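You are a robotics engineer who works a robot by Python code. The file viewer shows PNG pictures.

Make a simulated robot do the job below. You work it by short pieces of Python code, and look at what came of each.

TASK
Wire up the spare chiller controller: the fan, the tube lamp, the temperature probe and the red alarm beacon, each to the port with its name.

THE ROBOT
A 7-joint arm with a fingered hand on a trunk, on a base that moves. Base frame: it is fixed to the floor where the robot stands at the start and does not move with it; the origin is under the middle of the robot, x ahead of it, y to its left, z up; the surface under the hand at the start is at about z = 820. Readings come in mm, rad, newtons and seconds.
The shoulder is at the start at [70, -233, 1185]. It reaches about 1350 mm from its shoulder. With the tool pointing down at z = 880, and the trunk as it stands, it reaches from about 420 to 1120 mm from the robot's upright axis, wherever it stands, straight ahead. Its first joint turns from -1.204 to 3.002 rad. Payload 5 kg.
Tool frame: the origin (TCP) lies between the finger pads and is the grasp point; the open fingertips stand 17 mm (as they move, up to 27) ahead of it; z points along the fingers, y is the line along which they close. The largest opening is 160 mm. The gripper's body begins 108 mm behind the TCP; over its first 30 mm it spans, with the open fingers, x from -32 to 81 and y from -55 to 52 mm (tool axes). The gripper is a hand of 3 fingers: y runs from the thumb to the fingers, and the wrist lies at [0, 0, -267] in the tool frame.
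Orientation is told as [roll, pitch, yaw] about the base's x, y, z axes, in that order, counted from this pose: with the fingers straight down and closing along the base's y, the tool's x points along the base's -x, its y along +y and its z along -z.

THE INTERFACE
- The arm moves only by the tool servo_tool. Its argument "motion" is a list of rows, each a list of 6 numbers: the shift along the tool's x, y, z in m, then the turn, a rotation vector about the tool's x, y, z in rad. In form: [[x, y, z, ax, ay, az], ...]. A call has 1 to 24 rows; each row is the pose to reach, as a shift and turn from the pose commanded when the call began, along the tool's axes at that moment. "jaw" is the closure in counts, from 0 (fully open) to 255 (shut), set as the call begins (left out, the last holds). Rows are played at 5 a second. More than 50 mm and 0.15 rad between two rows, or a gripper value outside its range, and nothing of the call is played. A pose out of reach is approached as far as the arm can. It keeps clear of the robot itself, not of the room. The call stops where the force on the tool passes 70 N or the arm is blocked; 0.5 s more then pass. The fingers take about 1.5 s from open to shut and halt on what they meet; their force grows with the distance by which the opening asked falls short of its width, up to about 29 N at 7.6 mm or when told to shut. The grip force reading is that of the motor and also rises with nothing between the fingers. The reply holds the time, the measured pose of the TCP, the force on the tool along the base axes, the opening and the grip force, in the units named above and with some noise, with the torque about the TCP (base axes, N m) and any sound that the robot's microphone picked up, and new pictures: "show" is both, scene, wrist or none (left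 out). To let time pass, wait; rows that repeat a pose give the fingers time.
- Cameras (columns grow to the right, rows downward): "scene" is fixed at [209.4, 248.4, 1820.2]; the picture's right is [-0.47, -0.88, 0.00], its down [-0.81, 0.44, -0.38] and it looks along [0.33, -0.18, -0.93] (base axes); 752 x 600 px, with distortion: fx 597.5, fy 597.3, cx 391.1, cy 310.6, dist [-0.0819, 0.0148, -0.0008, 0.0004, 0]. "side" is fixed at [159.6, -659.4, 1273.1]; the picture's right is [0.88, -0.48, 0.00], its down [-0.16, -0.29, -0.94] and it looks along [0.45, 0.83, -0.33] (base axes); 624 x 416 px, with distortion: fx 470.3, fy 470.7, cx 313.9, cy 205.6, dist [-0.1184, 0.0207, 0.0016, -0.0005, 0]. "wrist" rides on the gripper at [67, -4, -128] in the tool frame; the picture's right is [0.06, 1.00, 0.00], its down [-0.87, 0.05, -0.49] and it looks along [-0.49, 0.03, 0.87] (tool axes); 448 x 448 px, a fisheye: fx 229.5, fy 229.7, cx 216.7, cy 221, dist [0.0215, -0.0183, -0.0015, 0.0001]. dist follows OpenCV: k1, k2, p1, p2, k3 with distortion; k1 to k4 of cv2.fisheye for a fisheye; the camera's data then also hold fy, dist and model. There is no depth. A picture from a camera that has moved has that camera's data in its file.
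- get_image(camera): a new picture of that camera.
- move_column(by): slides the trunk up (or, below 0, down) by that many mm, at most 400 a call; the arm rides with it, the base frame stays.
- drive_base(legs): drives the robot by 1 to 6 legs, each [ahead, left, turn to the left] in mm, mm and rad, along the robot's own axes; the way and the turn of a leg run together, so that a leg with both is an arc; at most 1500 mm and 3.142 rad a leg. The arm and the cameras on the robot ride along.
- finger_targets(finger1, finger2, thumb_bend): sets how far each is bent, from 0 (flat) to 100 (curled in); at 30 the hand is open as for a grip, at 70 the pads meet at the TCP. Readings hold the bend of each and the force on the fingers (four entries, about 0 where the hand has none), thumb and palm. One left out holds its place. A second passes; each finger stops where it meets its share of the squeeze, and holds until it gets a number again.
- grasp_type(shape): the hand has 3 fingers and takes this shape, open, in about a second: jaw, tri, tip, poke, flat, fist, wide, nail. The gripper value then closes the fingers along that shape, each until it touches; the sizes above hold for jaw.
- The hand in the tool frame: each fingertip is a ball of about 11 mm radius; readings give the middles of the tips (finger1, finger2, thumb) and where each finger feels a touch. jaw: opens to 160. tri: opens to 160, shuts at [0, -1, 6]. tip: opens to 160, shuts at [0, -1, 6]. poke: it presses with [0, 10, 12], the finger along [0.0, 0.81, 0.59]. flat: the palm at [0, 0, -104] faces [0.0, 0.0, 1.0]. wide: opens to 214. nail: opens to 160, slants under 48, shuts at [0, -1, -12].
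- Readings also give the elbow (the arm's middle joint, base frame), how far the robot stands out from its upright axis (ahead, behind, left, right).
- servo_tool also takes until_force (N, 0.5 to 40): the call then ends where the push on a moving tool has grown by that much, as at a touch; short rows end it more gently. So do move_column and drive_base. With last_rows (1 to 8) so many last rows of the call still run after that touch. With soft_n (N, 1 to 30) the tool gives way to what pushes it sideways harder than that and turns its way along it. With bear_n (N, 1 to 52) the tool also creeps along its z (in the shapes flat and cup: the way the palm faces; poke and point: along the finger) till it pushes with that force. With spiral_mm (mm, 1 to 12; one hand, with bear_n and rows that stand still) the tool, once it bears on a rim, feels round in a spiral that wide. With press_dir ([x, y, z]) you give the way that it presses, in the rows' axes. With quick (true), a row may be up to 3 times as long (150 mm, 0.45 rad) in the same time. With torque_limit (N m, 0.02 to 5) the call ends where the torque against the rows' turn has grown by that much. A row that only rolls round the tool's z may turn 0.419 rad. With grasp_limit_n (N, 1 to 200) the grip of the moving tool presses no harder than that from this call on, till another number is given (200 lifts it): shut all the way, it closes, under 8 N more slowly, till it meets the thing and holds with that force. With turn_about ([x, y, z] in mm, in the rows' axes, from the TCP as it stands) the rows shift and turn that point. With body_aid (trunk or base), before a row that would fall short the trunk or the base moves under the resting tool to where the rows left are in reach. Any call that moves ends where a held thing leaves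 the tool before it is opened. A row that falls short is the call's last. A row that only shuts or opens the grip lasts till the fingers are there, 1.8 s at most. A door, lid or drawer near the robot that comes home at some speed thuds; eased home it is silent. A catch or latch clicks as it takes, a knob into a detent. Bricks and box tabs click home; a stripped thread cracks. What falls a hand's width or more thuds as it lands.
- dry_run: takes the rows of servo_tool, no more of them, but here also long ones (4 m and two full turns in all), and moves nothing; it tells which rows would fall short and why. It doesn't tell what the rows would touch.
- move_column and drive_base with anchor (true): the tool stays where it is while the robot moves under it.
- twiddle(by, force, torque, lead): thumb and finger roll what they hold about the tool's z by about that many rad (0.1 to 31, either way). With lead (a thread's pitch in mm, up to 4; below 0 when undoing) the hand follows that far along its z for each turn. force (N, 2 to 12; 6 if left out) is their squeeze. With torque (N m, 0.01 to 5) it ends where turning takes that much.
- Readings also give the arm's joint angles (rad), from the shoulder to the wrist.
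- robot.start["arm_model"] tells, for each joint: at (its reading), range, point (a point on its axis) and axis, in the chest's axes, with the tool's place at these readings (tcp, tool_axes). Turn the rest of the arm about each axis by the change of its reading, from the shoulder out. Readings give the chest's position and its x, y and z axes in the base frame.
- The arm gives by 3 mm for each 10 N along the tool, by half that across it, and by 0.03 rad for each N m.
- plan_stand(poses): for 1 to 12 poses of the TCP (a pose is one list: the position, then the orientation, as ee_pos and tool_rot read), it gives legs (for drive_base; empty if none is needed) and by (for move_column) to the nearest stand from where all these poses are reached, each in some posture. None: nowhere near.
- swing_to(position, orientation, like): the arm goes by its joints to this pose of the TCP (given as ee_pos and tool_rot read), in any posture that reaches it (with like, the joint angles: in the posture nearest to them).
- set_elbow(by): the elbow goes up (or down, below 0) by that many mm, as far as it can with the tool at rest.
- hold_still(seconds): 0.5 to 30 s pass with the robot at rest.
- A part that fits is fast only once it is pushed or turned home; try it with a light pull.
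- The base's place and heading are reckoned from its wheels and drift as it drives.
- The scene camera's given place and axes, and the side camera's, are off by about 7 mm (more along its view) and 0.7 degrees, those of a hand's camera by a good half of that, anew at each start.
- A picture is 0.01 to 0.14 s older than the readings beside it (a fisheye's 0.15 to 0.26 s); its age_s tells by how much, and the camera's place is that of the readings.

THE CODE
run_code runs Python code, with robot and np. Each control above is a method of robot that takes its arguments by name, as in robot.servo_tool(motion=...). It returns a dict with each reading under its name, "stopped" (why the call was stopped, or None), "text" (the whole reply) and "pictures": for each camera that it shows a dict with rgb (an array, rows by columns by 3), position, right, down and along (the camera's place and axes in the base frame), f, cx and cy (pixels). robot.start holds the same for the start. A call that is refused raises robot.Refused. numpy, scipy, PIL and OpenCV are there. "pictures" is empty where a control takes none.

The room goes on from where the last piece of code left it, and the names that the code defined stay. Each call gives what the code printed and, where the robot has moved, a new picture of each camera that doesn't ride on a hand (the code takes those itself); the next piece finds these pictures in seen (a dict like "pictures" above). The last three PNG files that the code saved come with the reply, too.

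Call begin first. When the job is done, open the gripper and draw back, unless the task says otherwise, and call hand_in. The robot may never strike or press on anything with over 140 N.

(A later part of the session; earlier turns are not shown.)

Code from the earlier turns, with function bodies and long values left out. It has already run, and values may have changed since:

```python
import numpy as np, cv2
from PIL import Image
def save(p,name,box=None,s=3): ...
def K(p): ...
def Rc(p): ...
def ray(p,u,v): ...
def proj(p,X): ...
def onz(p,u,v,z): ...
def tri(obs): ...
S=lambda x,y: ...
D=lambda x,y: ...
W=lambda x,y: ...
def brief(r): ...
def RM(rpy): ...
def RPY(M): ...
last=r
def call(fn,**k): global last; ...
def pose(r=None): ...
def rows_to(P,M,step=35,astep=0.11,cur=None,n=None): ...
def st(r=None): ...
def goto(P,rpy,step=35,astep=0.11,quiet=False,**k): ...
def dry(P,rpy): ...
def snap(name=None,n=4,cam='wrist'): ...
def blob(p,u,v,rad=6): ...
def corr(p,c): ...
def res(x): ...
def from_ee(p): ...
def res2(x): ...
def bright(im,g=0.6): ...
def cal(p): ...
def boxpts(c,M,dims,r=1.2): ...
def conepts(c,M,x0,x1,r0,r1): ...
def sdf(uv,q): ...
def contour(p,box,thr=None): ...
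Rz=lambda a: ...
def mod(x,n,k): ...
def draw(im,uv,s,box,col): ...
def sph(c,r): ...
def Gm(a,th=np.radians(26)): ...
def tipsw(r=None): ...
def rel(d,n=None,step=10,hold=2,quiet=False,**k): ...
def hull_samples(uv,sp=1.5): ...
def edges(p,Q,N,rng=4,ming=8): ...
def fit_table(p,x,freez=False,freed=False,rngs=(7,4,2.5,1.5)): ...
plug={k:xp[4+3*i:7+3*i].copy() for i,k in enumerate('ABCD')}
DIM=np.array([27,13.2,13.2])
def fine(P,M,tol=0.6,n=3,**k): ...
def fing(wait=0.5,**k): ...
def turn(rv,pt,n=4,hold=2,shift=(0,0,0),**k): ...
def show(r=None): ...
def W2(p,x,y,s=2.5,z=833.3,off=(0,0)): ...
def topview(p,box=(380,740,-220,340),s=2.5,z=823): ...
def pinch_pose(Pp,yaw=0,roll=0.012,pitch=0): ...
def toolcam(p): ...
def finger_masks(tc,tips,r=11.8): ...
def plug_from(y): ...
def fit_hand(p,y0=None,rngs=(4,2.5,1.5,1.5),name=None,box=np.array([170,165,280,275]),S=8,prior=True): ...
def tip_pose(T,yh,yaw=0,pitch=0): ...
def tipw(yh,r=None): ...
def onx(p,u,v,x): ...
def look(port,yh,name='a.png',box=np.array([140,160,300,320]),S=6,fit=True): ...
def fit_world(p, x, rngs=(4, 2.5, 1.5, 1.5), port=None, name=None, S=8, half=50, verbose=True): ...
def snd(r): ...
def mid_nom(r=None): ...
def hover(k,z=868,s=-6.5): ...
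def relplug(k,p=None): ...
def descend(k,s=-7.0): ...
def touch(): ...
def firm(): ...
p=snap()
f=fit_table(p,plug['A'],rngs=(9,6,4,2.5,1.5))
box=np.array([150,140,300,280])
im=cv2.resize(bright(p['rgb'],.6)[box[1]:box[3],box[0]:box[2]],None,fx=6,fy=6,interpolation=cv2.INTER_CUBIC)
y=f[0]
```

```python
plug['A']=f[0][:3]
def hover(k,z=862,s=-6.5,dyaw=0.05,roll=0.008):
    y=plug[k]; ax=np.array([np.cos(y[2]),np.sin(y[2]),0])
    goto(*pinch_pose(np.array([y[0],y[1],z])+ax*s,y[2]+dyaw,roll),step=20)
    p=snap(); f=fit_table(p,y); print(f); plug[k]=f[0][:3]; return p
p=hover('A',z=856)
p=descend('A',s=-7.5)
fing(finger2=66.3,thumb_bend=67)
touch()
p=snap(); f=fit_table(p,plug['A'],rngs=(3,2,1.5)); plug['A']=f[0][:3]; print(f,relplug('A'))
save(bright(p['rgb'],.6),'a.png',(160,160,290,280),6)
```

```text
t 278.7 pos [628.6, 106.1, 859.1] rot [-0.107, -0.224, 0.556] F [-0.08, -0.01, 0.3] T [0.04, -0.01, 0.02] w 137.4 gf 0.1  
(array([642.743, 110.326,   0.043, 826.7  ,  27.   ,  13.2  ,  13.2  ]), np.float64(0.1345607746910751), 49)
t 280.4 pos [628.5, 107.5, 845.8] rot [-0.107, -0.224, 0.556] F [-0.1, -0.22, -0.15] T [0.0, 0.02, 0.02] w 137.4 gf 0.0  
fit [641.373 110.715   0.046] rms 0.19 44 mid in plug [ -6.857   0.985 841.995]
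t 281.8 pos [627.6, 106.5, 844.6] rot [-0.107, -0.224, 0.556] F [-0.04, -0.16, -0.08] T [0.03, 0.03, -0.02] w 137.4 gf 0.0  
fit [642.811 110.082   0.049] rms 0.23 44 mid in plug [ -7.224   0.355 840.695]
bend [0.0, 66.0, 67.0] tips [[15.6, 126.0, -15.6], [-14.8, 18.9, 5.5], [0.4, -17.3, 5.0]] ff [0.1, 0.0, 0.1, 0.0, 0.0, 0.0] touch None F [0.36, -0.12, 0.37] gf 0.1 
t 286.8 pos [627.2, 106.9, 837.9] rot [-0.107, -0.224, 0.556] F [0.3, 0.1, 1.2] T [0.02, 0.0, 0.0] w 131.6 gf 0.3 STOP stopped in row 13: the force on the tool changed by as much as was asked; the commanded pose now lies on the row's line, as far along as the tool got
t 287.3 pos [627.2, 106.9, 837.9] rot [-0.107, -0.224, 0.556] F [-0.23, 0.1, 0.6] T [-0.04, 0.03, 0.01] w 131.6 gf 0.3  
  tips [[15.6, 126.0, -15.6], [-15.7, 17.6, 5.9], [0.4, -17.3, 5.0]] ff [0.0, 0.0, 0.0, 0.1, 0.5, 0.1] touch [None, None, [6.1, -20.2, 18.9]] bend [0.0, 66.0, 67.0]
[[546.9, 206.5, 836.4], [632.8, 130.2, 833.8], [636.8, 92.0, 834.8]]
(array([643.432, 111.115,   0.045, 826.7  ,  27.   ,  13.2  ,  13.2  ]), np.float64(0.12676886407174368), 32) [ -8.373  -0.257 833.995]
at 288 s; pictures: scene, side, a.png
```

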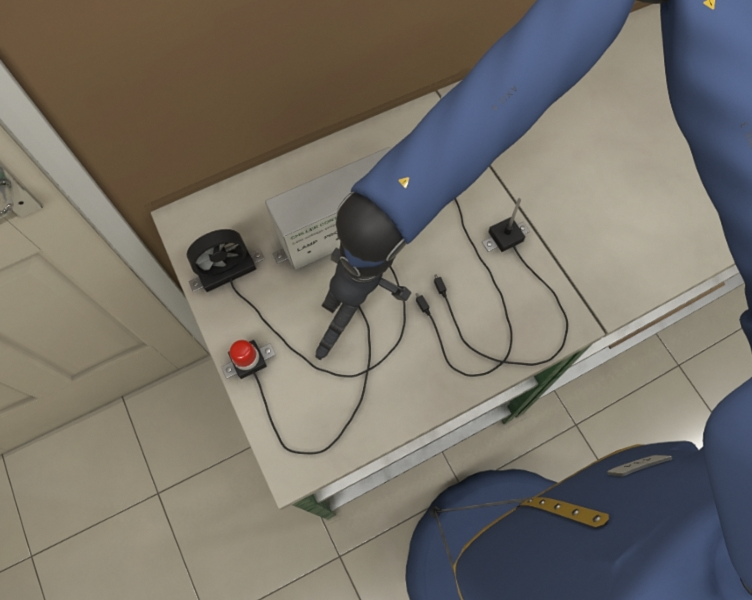

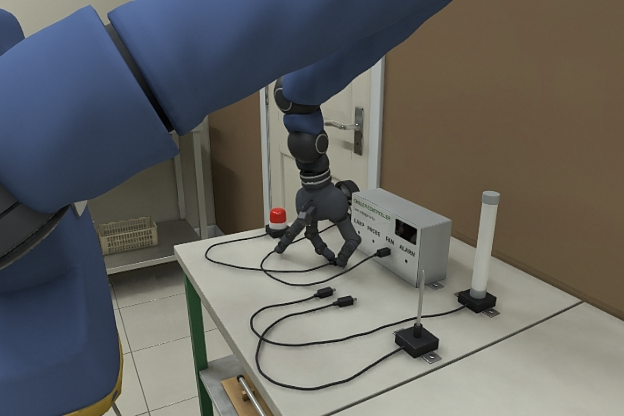

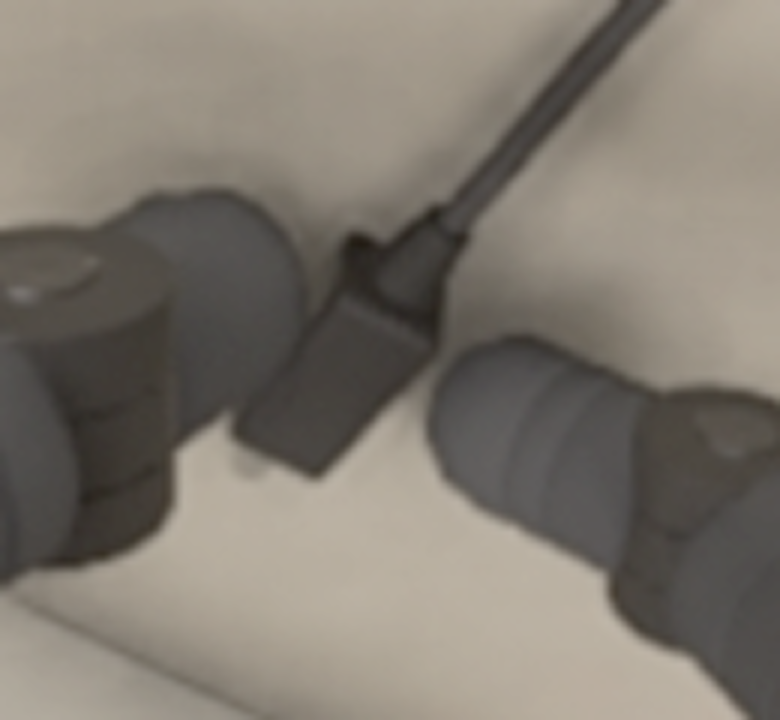

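```python
rel([0,0,0.5],n=1); show()
ims=[]
for kw in [dict(finger2=68),dict(finger2=69.5),dict(finger2=70.5)]:
    r=fing(wait=0.5,**kw)
    p=snap(); ims.append(bright(p['rgb'],.6)[160:270,170:280])
    if r['finger forces'][1]>3: break
st(); show(); print(tipsw())
save(np.hstack(ims),'a.png',None,5.5)
```

```text
t 288.8 pos [627.2, 106.9, 837.9] rot [-0.107, -0.224, 0.556] F [-0.33, 0.14, 0.25] T [0.0, -0.02, -0.01] w 132.3 gf 0.4  
  tips [[15.6, 126.0, -15.6], [-15.7, 17.6, 5.9], [0.4, -17.3, 5.0]] ff [0.0, 0.1, 0.0, 0.0, 0.4, 0.0] touch [None, None, [7.2, -21.0, 18.6]] bend [0.0, 66.0, 67.0]
bend [0.0, 68.0, 67.0] tips [[15.6, 126.0, -15.6], [-15.0, 15.1, 5.9], [0.4, -17.3, 5.0]] ff [0.0, 0.1, 0.0, 0.1, 0.5, 0.0] touch [None, None, [4.7, -18.9, 16.7]] F [-0.27, 0.12, 0.78] gf 0.5 
bend [0.0, 69.0, 66.0] tips [[15.6, 126.0, -15.6], [-14.8, 12.4, 6.0], [0.0, -18.3, 4.1]] ff [0.0, 1.8, 0.0, 0.1, 1.9, 0.0] touch [None, [-11.1, 4.4, 6.2], [-5.1, -9.3, 5.5]] F [0.17, -0.35, 0.72] gf 2.2 
bend [0.0, 68.0, 70.0] tips [[15.6, 126.0, -15.6], [-14.6, 13.6, 7.6], [-0.7, -16.2, 7.8]] ff [0.0, 2.0, 0.1, 0.0, 7.9, 0.0] touch [None, [-11.6, 6.0, 8.8], [2.4, -14.9, 16.5]] F [0.22, -1.2, 3.59] gf 5.1 
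t 295.8 pos [628.0, 107.2, 838.2] rot [-0.107, -0.223, 0.555] F [0.05, -0.26, 0.69] T [-0.03, -0.01, 0.01] w 139.5 gf 1.8  
  tips [[15.6, 126.0, -15.6], [-15.3, 4.3, 3.7], [-0.4, -26.4, 1.2]] ff [0.1, 1.8, 0.0, 0.1, 1.8, 0.1] touch [None, [-10.7, -4.2, 4.5], [-4.7, -16.8, 3.2]] bend [0.0, 73.0, 61.0]
[[547.791 206.835 836.754]
 [639.415 118.843 837.548]
 [641.925  84.798 839.874]]
at 296 s; pictures: scene, side, a.png
```

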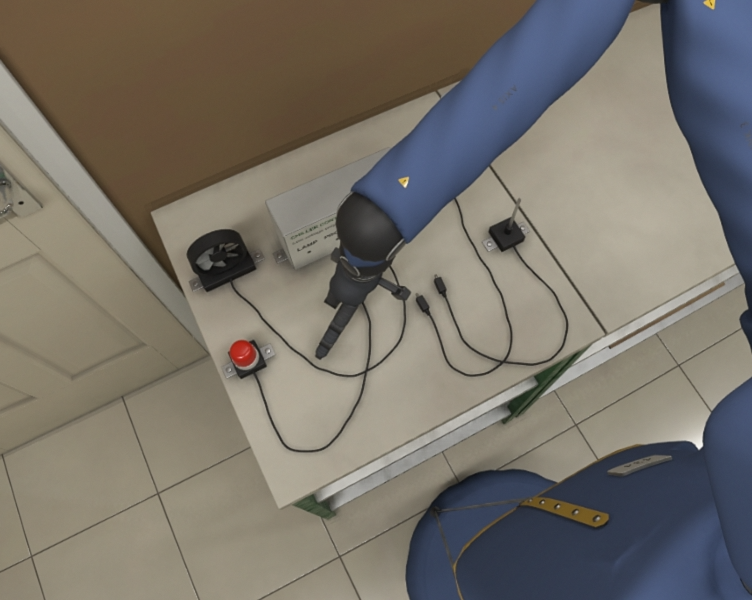

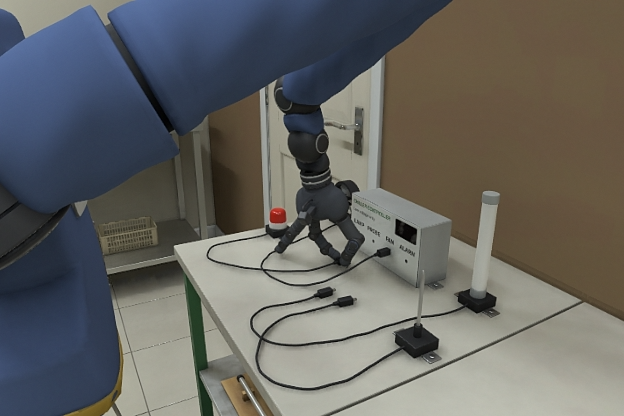

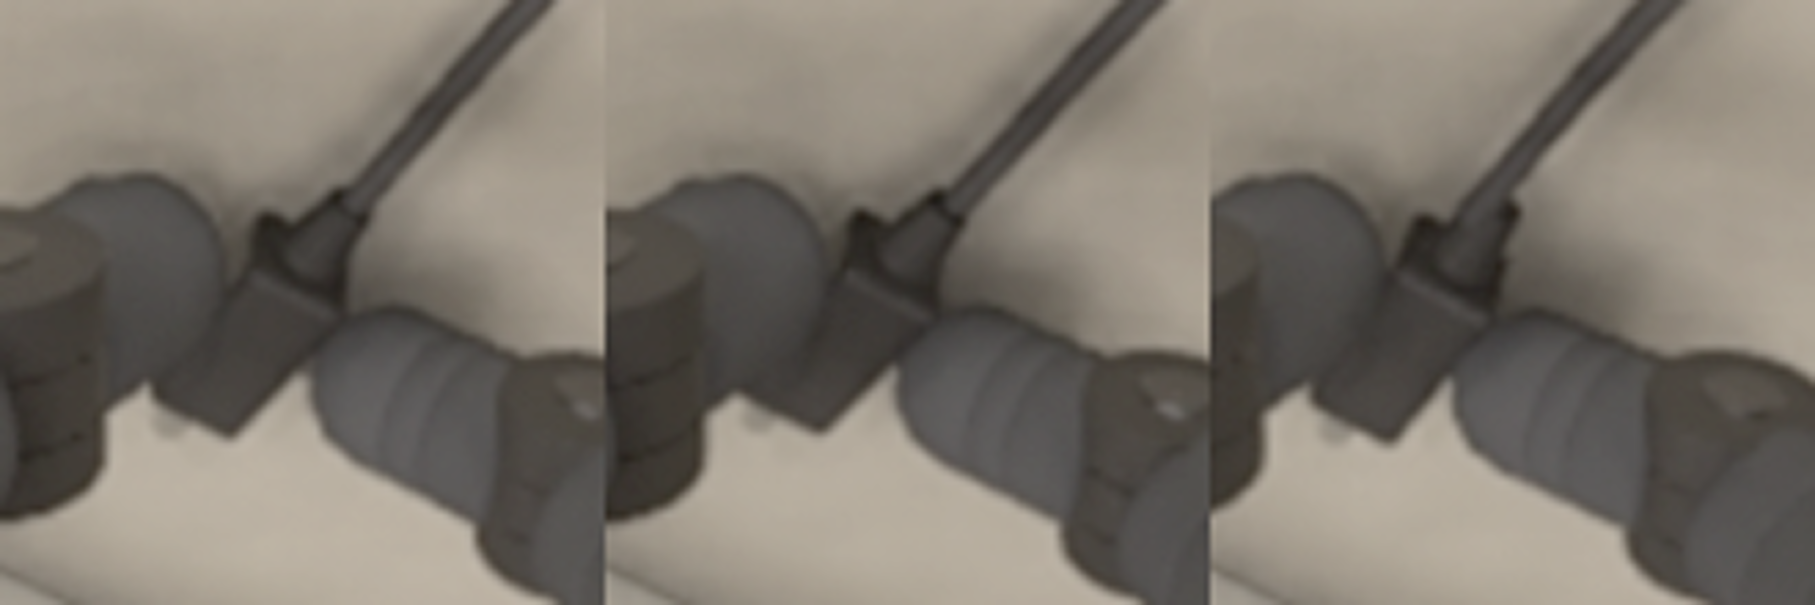

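```python
fing(finger2=65,thumb_bend=65,wait=1)
rel([0,0,1.2],n=1); show()
p=snap(); f=fit_table(p,plug['A'],rngs=(7,5,3,2,1.5)); plug['A']=f[0][:3]; print(f,relplug('A'))
box=np.array([150,140,300,280]); im=cv2.resize(bright(p['rgb'],.6)[box[1]:box[3],box[0]:box[2]],None,fx=6,fy=6,interpolation=cv2.INTER_CUBIC)
y=f[0]; draw(im,proj(cal(p),boxpts(np.array([y[0],y[1],y[3]]),Rz(y[2]),DIM,.8)),6,box,(255,0,0)); Image.fromarray(im).save('a.png')
```

```text
bend [0.0, 65.0, 64.0] tips [[15.6, 126.0, -15.6], [-15.0, 19.7, 5.3], [0.0, -22.3, 4.7]] ff [0.1, 0.1, 0.1, 0.0, 0.0, 0.0] touch None F [-0.09, -0.01, -0.07] gf 0.1 
t 298.7 pos [627.2, 105.9, 838.3] rot [-0.107, -0.223, 0.555] F [-0.07, 0.11, 0.01] T [-0.01, 0.0, 0.0] w 136.2 gf 0.1  
  tips [[15.6, 126.0, -15.6], [-15.0, 19.7, 5.3], [0.0, -22.3, 4.7]] ff [0.0, 0.0, 0.1, 0.1, 0.0, 0.0] touch None bend [0.0, 65.0, 64.0]
(array([643.697, 109.975,   0.056, 826.7  ,  27.   ,  13.2  ,  13.2  ]), np.float64(0.11571720542180226), 38) [ -8.633  -0.021 834.287]
at 299 s; pictures: scene, side, a.png
```

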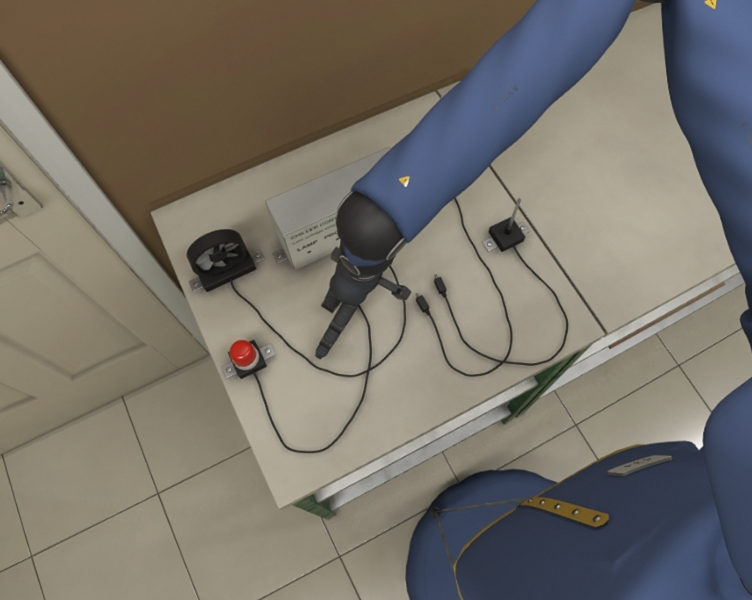

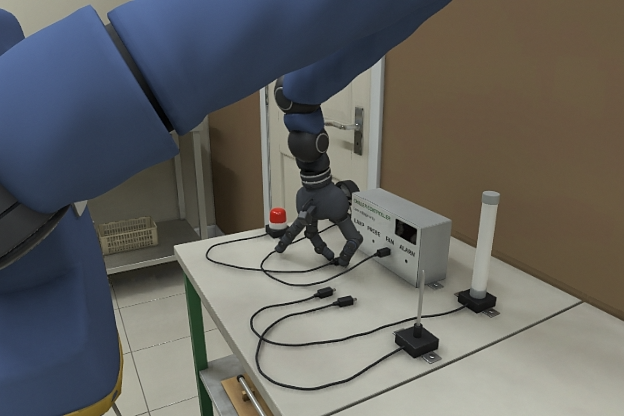

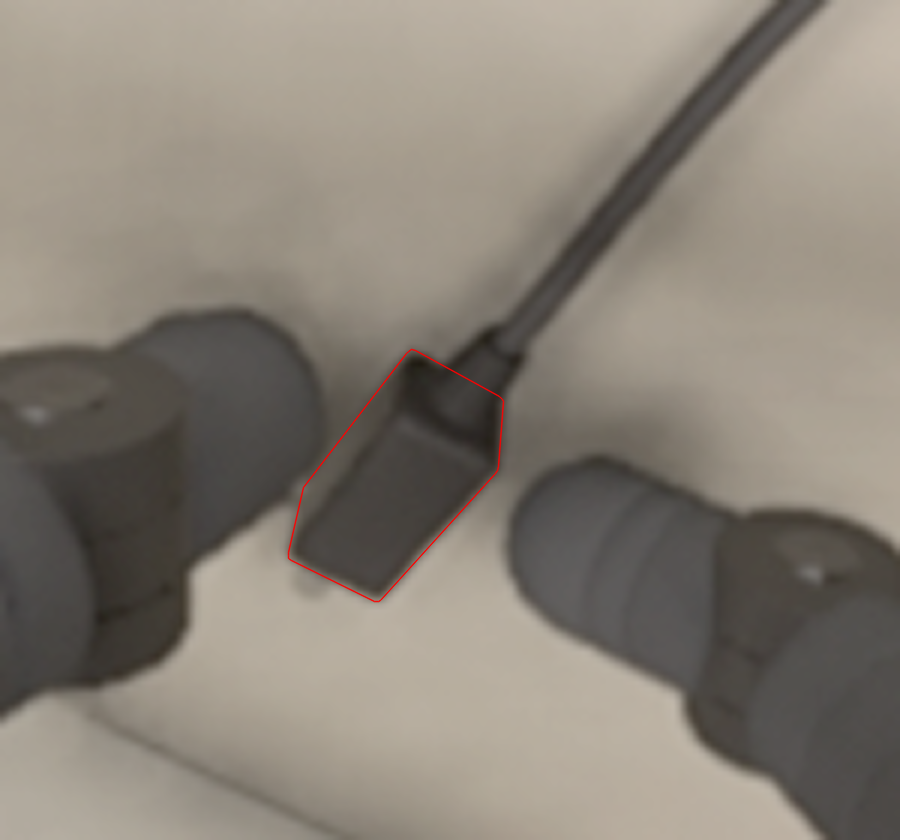

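```python
ims=[]
for kw in [dict(finger2=67.5,thumb_bend=66),dict(finger2=69),dict(thumb_bend=68),dict(finger2=69.5)]:
    r=fing(wait=0.5,**kw)
    p=snap(); ims.append(bright(p['rgb'],.6)[160:270,170:280])
    if r['finger forces'][1]>3: break
st(); show(); print(tipsw())
save(np.hstack(ims),'a.png',None,4.2)
```

```text
bend [0.0, 67.0, 65.0] tips [[15.6, 126.0, -15.6], [-15.3, 17.5, 5.8], [-0.2, -21.4, 4.7]] ff [0.1, 0.0, 0.1, 0.1, 0.1, 0.0] touch None F [-0.11, 0.01, 0.01] gf 0.0 
bend [0.0, 69.0, 65.0] tips [[15.6, 126.0, -15.6], [-15.7, 13.6, 6.4], [-0.2, -21.4, 4.7]] ff [0.0, 0.1, 0.1, 0.1, 0.0, 0.1] touch None F [0.07, -0.12, -0.13] gf 0.1 
bend [0.0, 69.0, 68.0] tips [[15.6, 126.0, -15.6], [-14.4, 12.6, 6.3], [0.1, -15.5, 4.5]] ff [0.0, 3.8, 0.0, 0.0, 3.4, 0.0] touch [None, [-11.3, 5.1, 7.1], [-5.3, -6.8, 6.7]] F [0.04, 0.36, 1.22] gf 3.5 
t 305.3 pos [627.2, 105.9, 838.5] rot [-0.107, -0.223, 0.555] F [-0.36, 0.24, 1.25] T [0.04, -0.01, 0.03] w 129.8 gf 3.6  
  tips [[15.6, 126.0, -15.6], [-14.4, 12.6, 6.3], [0.1, -15.5, 4.5]] ff [0.0, 3.8, 0.0, 0.0, 3.4, 0.0] touch [None, [-10.7, 4.7, 6.9], [-4.7, -6.6, 7.5]] bend [0.0, 69.0, 68.0]
[[546.991 205.535 837.054]
 [634.319 124.263 834.263]
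 [636.021  92.671 835.729]]
at 305 s; pictures: scene, side, a.png
```

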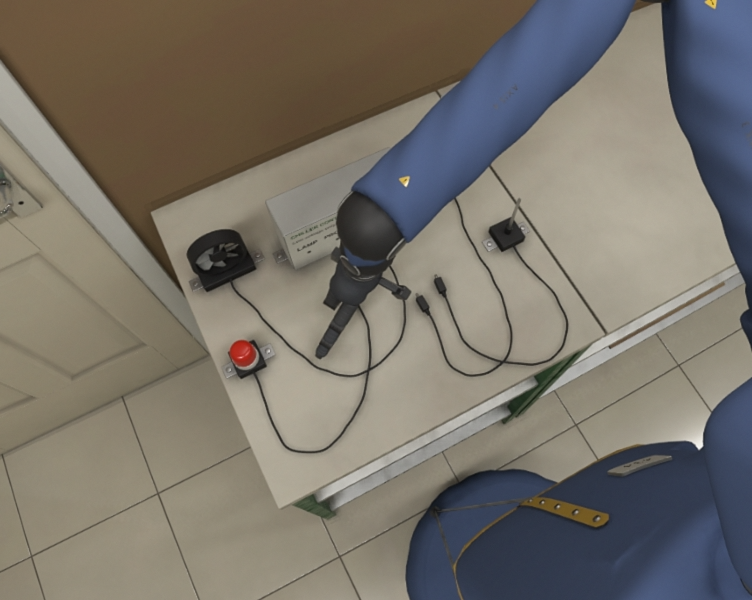

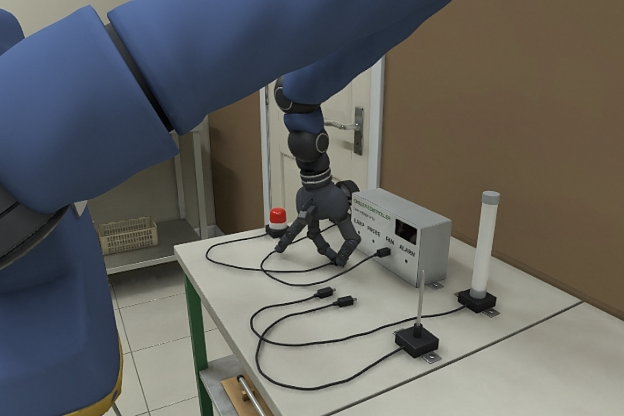

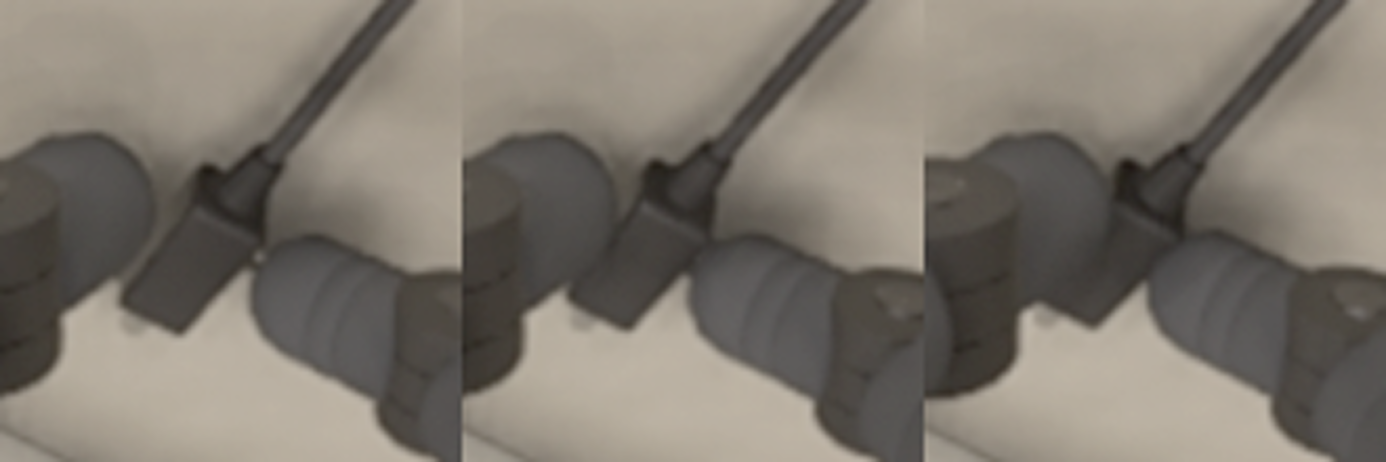

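```python
def firm(seq=(dict(finger2=70),dict(thumb_bend=69))):
    ims=[]
    rel([0,0,3],n=3); show()
    for kw in seq:
        r=fing(wait=1,**kw)
        p=snap(); ims.append(bright(p['rgb'],.6)[160:270,170:280])
        if r['fingertips'][2][1]>-11 or r['finger forces'][1]>7.5 or r['finger forces'][1]<2: break
    st(); show(); save(np.hstack(ims),'a.png',None,5.5)
    return fit_hand(p,name='b.png')[0]
yh=firm()
```

```text
t 306.3 pos [628.1, 107.0, 841.3] rot [-0.107, -0.223, 0.555] F [-0.62, 0.38, -0.54] T [-0.01, 0.0, 0.0] w 129.8 gf 3.2  
  tips [[15.6, 126.0, -15.6], [-14.4, 12.6, 6.3], [0.1, -15.5, 4.5]] ff [0.0, 3.6, 0.0, 0.0, 3.5, 0.0] touch [None, [-9.7, 4.8, 7.8], [-5.6, -8.3, 8.5]] bend [0.0, 69.0, 68.0]
bend [0.0, 70.0, 68.0] tips [[15.6, 126.0, -15.6], [-14.4, 8.6, 5.8], [-0.6, -15.8, 4.0]] ff [0.1, 3.3, 0.0, 0.1, 3.2, 0.0] touch [None, [-10.9, 4.5, 13.2], [-3.9, -6.8, 9.3]] F [0.0, -0.14, 0.53] gf 3.0 
bend [0.0, 69.0, 69.0] tips [[15.6, 126.0, -15.6], [-14.9, 13.2, 6.7], [-0.8, -14.9, 4.8]] ff [0.0, 8.9, 0.0, 0.0, 9.4, 0.0] touch [None, [-10.2, 7.7, 8.2], [-5.1, -6.7, 6.8]] F [0.12, 0.19, 0.06] gf 9.1 
t 311.9 pos [627.0, 106.9, 841.4] rot [-0.107, -0.224, 0.554] F [-0.06, 0.17, -0.31] T [0.0, 0.03, 0.0] w 128.4 gf 9.1  
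  tips [[15.6, 126.0, -15.6], [-15.0, 13.0, 6.6], [-0.8, -14.9, 4.8]] ff [0.0, 9.1, 0.0, 0.0, 9.4, 0.0] touch [None, [-10.3, 6.5, 8.0], [-5.2, -7.4, 7.7]] bend [0.0, 69.0, 69.0]
inhand ypr deg [ -9.4   2.5 -13.5] pinch in plug [-1.  -0.1  7.2] tip(tool) [-23.9 -14.9  18.2] rms 0.20 48 21 12
at 312 s; pictures: scene, side, a.png, b.png
```

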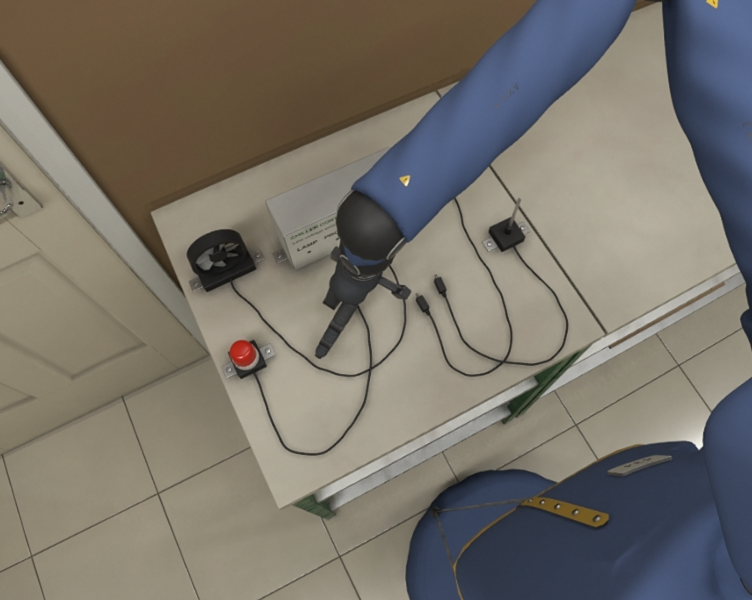

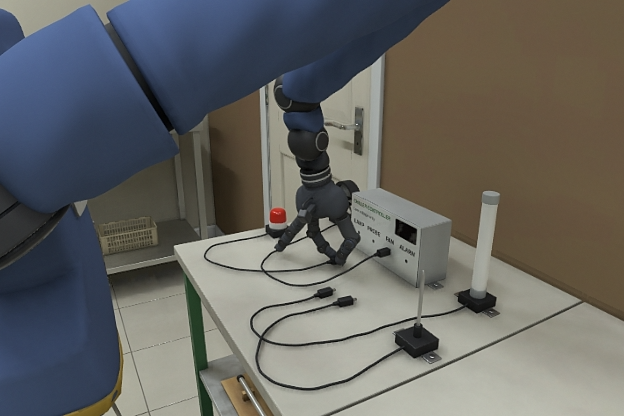

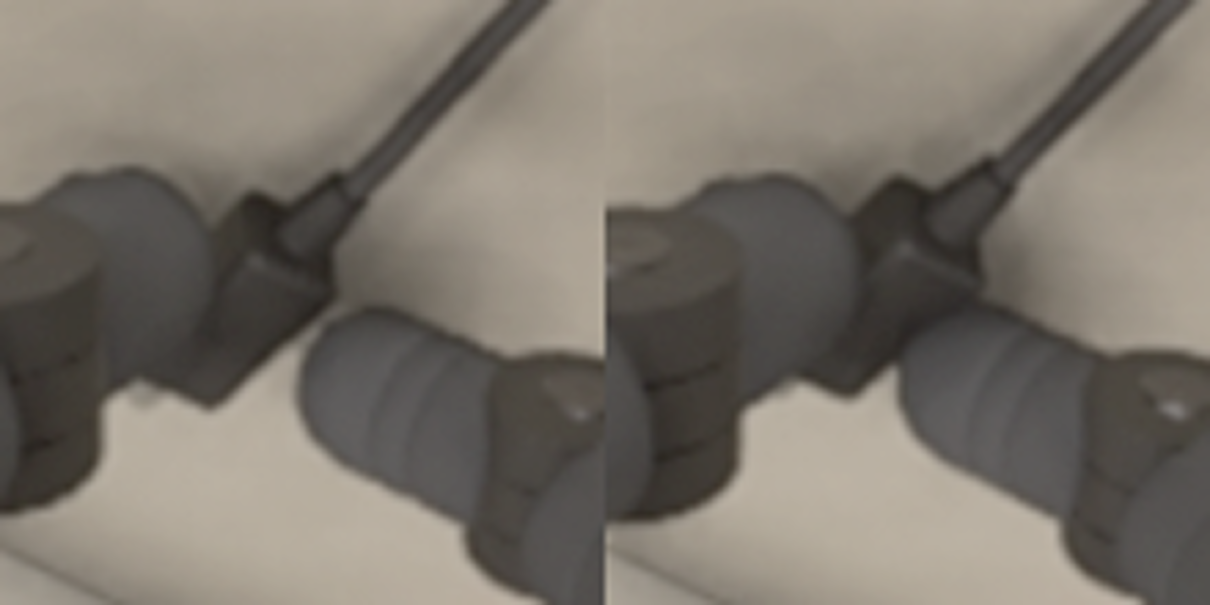

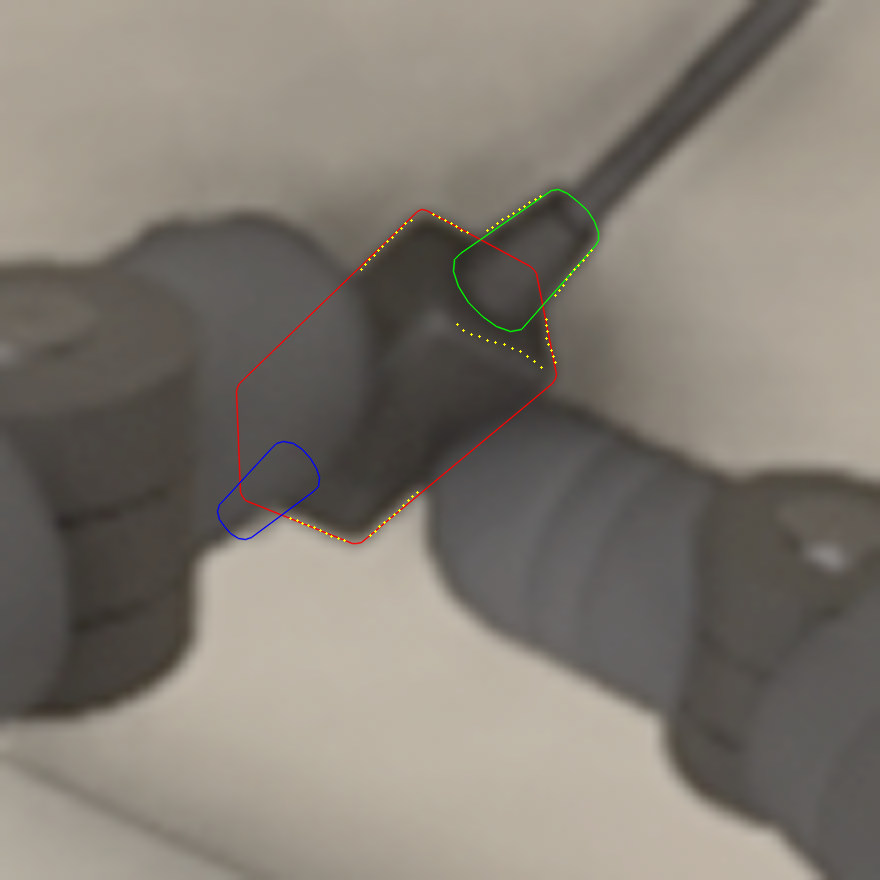

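```python
rel([0,0,-2.5],n=3,until_force=2); 
fing(finger2=65,thumb_bend=65,wait=1)
rel([0,0,6],n=2)
def showfit(p,y,name='a.png'):
    box=np.array([150,140,300,280]); im=cv2.resize(bright(p['rgb'],.6)[box[1]:box[3],box[0]:box[2]],None,fx=5,fy=5,interpolation=cv2.INTER_CUBIC)
    draw(im,proj(cal(p),boxpts(np.array([y[0],y[1],826.7]),Rz(y[2]),DIM,.8)),5,box,(255,0,0)); Image.fromarray(im).save(name)
p=snap(); f=fit_table(p,plug['A']+[-6,0,-0.08],rngs=(7,5,3,2,1.5)); plug['A']=f[0][:3]; print(f,relplug('A')); showfit(p,plug['A'])
```

```text
t 313.1 pos [627.4, 106.6, 839.0] rot [-0.107, -0.224, 0.554] F [0.05, -0.1, 0.19] T [0.0, -0.03, 0.01] w 128.4 gf 10.0  
bend [0.0, 65.0, 65.0] tips [[15.6, 126.0, -15.6], [-14.5, 19.5, 5.7], [0.3, -21.9, 5.4]] ff [0.0, 0.1, 0.1, 0.0, 0.0, 0.0] touch None F [-0.08, -0.17, 0.26] gf 0.1 
t 315.9 pos [626.6, 106.9, 845.7] rot [-0.107, -0.224, 0.554] F [-0.23, 0.13, 0.1] T [0.0, 0.0, 0.0] w 135.4 gf 0.1  
(array([638.007, 109.081,  -0.012, 826.7  ,  27.   ,  13.2  ,  13.2  ]), np.float64(0.09474783739713766), 42) [ -3.439   1.443 841.795]
at 316 s; pictures: scene, side, a.png
```

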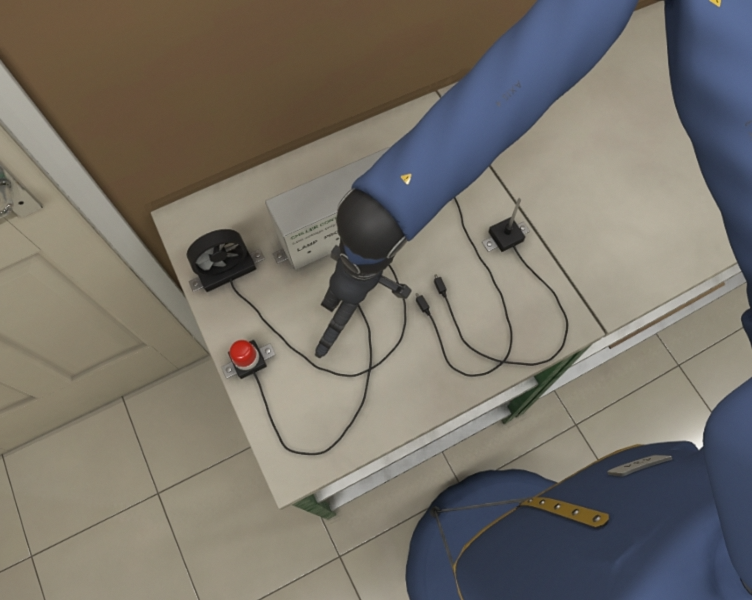

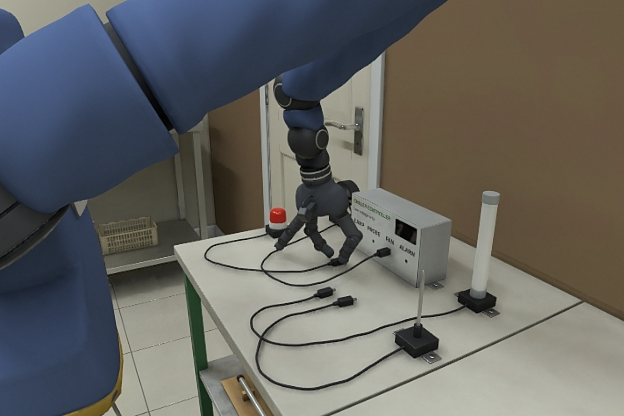

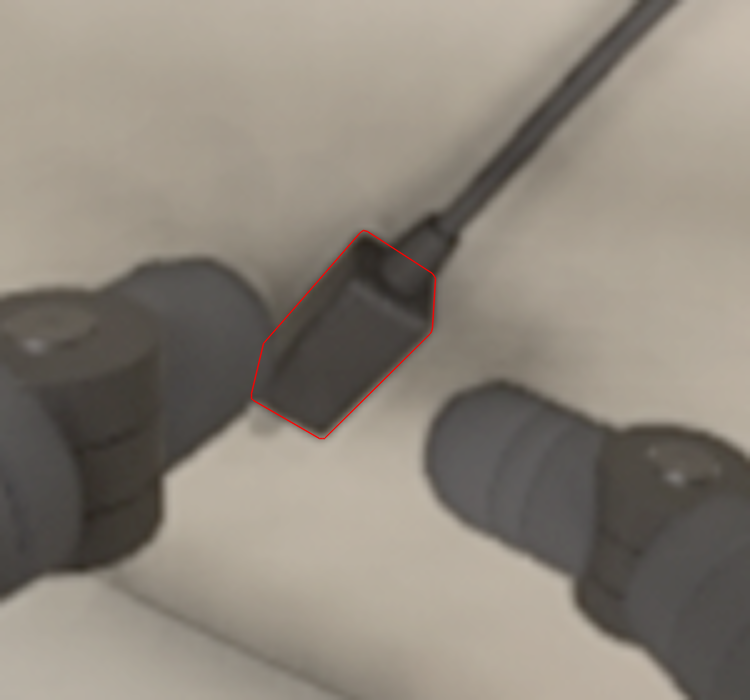

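```python
p=hover('A',z=846,s=-8,dyaw=0.04,roll=0.008)
p=descend('A',s=-7.8)
fing(finger2=66.5,thumb_bend=66.5)
touch()
rel([0,0,0.6],n=1); show()
p=snap(); f=fit_table(p,plug['A'],rngs=(3,2,1.5)); plug['A']=f[0][:3]; print(f,relplug('A'))
r=fing(finger2=70.4,thumb_bend=69,wait=1); r=call('hold_still',seconds=1); st(); show()
p=snap(); yh,_=fit_hand(p,name='a.png')
```

```text
t 317.3 pos [622.6, 104.6, 849.1] rot [-0.102, -0.222, 0.493] F [-0.3, -0.4, -0.01] T [-0.01, -0.01, -0.01] w 135.4 gf 0.0  
(array([638.211, 107.832,  -0.018, 826.7  ,  27.   ,  13.2  ,  13.2  ]), np.float64(0.11355560654937491), 43)
t 318.6 pos [622.2, 106.1, 846.7] rot [-0.102, -0.222, 0.493] F [-0.23, -0.29, 0.45] T [0.01, -0.02, 0.0] w 135.4 gf 0.1  
fit [639.217 109.116  -0.011] rms 0.19 38 mid in plug [ -8.848  -0.01  842.773]
bend [0.0, 66.0, 66.0] tips [[15.6, 126.0, -15.6], [-15.1, 19.1, 6.5], [-0.5, -20.4, 4.0]] ff [0.0, 0.1, 0.0, 0.1, 0.0, 0.1] touch None F [0.18, -0.37, 0.23] gf 0.1 
t 324.1 pos [622.4, 105.8, 837.9] rot [-0.102, -0.222, 0.495] F [0.0, -0.1, 2.3] T [-0.07, -0.02, 0.0] w 133.3 gf 1.6 STOP stopped in row 14: the force on the tool changed by as much as was asked; the commanded pose now lies on the row's line, as far along as the tool got
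t 324.6 pos [623.0, 105.0, 837.9] rot [-0.102, -0.222, 0.495] F [-0.1, 0.05, 1.29] T [0.02, 0.0, 0.0] w 134.1 gf 0.6  
  tips [[15.6, 126.0, -15.6], [-15.2, 18.1, 5.9], [-0.3, -20.0, 3.4]] ff [0.0, 0.6, 0.0, 0.0, 0.1, 0.0] touch [None, [-9.0, 16.3, 17.6], None] bend [0.0, 66.0, 65.0]
[[548.8, 209.2, 837.1], [629.3, 128.2, 833.7], [633.1, 87.5, 836.7]]
t 325.7 pos [623.1, 105.3, 838.4] rot [-0.103, -0.221, 0.494] F [-0.12, 0.13, 1.62] T [0.02, 0.01, 0.01] w 133.3 gf 0.1  
  tips [[15.6, 126.0, -15.6], [-14.8, 21.0, 5.6], [-0.1, -19.8, 4.3]] ff [0.0, 0.0, 0.1, 0.0, 0.2, 0.0] touch None bend [0.0, 65.0, 66.0]
(array([638.988, 108.03 ,  -0.011, 826.7  ,  27.   ,  13.2  ,  13.2  ]), np.float64(0.14891421766199048), 36) [ -8.219   0.175 833.475]
bend [0.0, 67.0, 69.0] tips [[15.6, 126.0, -15.6], [-15.1, 15.4, 7.8], [-0.4, -10.8, 1.5]] ff [0.0, 14.2, 0.1, 0.0, 10.7, 0.0] touch [None, [-9.8, 11.3, 10.4], [-4.7, -2.9, 4.9]] F [0.48, -1.0, 3.3] gf 12.8 
t 329.6 pos [622.1, 105.4, 838.0] rot [-0.102, -0.224, 0.496] F [0.64, -1.16, 2.92] T [0.07, -0.04, -0.04] w 123.9 gf 12.4  
  tips [[15.6, 126.0, -15.6], [-15.1, 15.4, 7.8], [-0.4, -10.8, 1.5]] ff [0.1, 14.3, 0.0, 0.1, 10.6, 0.1] touch [None, [-9.9, 11.0, 9.9], [-4.4, -2.7, 4.9]] bend [0.0, 67.0, 69.0]
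inhand ypr deg [-11.6   3.4 -18.1] pinch in plug [-6.7 -0.8  6.6] tip(tool) [-27.9 -15.7  17.7] rms 0.23 34 21 6
at 330 s; pictures: scene, side, a.png
```

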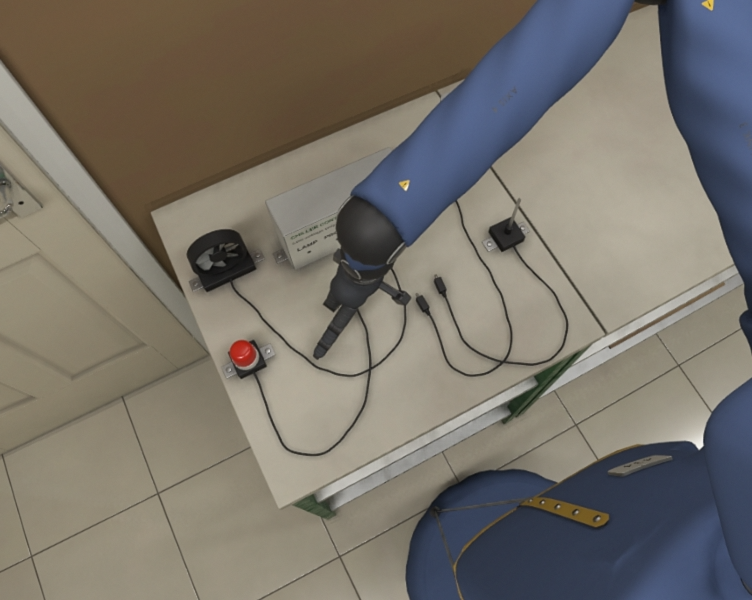

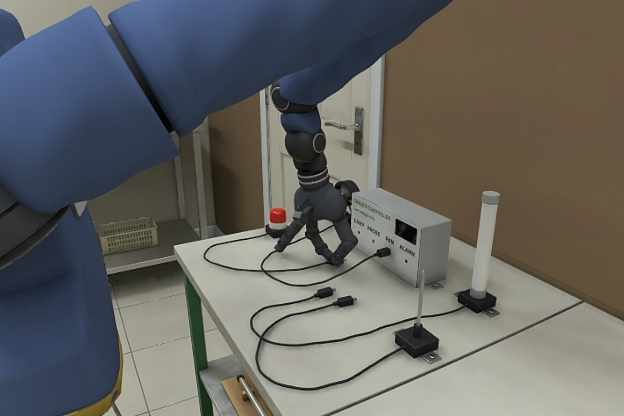

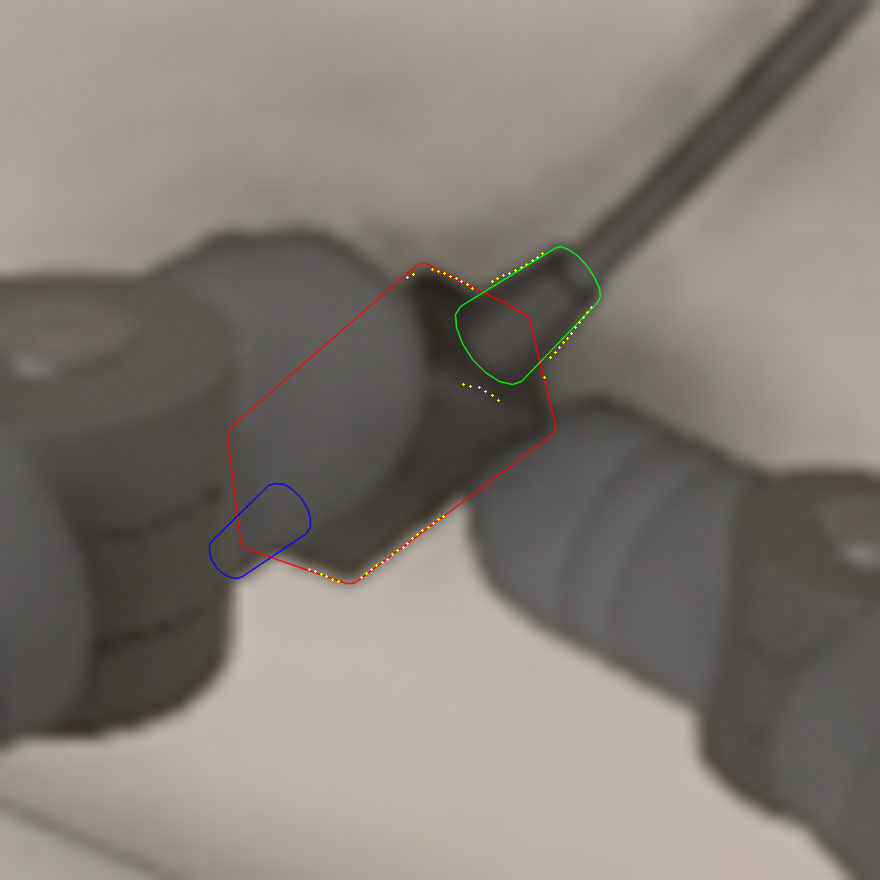

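```python
rel([0,0,6],n=6); show(); r=call('hold_still',seconds=2); show()
p=snap(); yh,_=fit_hand(p,yh,name='a.png')
```

```text
t 331.9 pos [622.9, 105.4, 843.4] rot [-0.101, -0.22, 0.494] F [-0.04, 0.31, -0.12] T [0.01, -0.01, -0.01] w 123.5 gf 8.2  
  tips [[15.6, 126.0, -15.6], [-16.0, 16.5, 8.1], [0.1, -9.9, 2.2]] ff [0.1, 8.6, 0.0, 0.1, 8.4, 0.0] touch [None, [-10.6, 11.3, 6.8], [-4.7, -1.7, 4.4]] bend [0.0, 66.0, 69.0]
  tips [[15.6, 126.0, -15.6], [-16.0, 16.5, 8.1], [0.1, -9.9, 2.2]] ff [0.0, 8.6, 0.0, 0.0, 8.4, 0.1] touch [None, [-9.9, 11.2, 7.4], [-4.6, -1.7, 5.6]] bend [0.0, 66.0, 69.0]
inhand ypr deg [-12.1   4.4 -23.1] pinch in plug [-6.5 -0.7  6.5] tip(tool) [-27.4 -15.5  17.6] rms 0.22 35 22 7
at 334 s; pictures: scene, side, a.png
```

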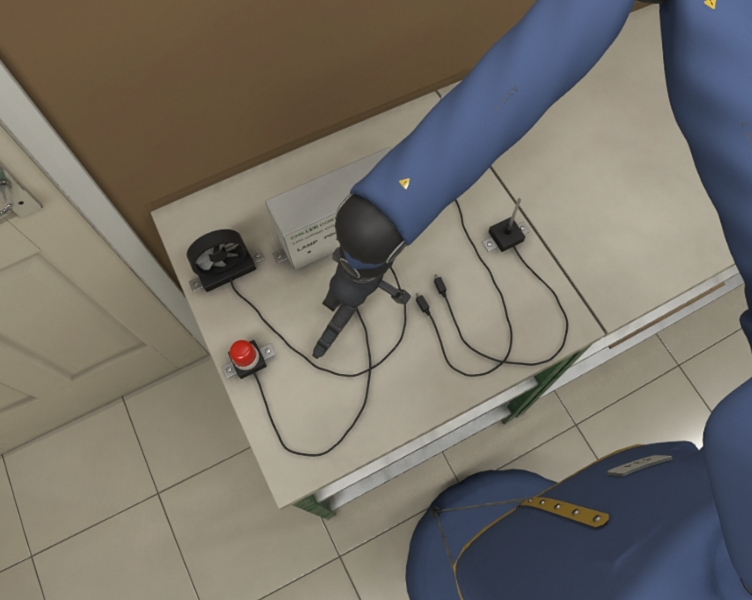

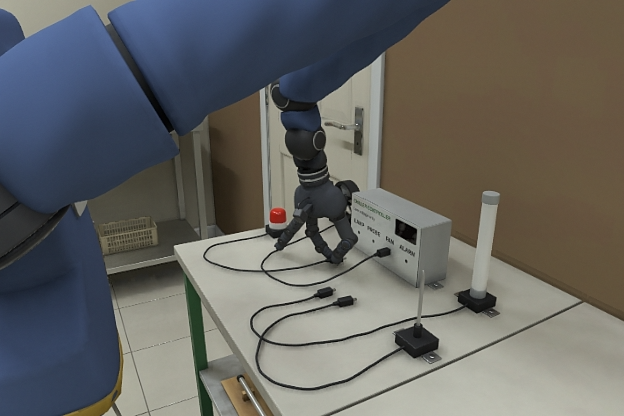

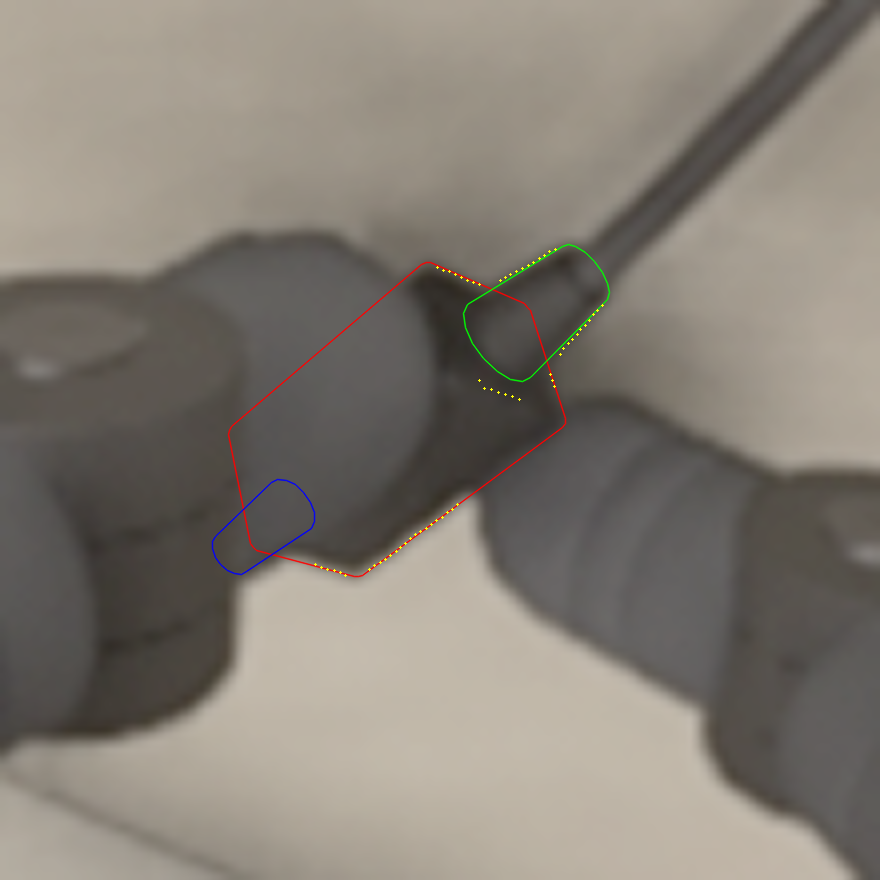

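```python
def setdown(k):
    rel([0,0,838.8-last['ee_pos'][2]],n=5,until_force=2)
    c,Mp=plug_from(yh); P,M=pose(); cw=P+M@c; ax=M@Mp[:,0]
    fing(finger2=64.5,thumb_bend=64.5,wait=1)
    rel([0,0,8],n=2)
    p=snap(); f=fit_table(p,[cw[0],cw[1],np.arctan2(ax[1],ax[0])*0.5+plug[k][2]*0.5],rngs=(8,6,4,2,1.5)); plug[k]=f[0][:3]; print(f,relplug(k)); showfit(p,plug[k])
    return f
f=setdown('A')
```

```text
t 336.2 pos [623.8, 105.9, 839.7] rot [-0.102, -0.223, 0.493] F [0.1, -0.1, 0.0] T [0.02, 0.04, -0.02] w 123.5 gf 8.9 STOP stopped in row 6: the force on the tool changed by as much as was asked; the commanded pose now lies on the row's line, as far along as the tool got
bend [0.0, 64.0, 64.0] tips [[15.6, 126.0, -15.6], [-15.2, 22.1, 5.1], [0.1, -22.7, 4.8]] ff [0.1, 0.0, 0.0, 0.0, 0.0, 0.1] touch None F [-0.14, 0.3, 0.07] gf 0.0 
t 339.6 pos [623.1, 106.4, 847.9] rot [-0.101, -0.223, 0.494] F [-0.23, 0.13, 0.34] T [-0.02, -0.02, 0.01] w 137.1 gf 0.1  
(array([636.678, 107.692,  -0.027, 826.7  ,  27.   ,  13.2  ,  13.2  ]), np.float64(0.1296612519116283), 41) [ -5.462   1.568 843.956]
at 340 s; pictures: scene, side, a.png
```

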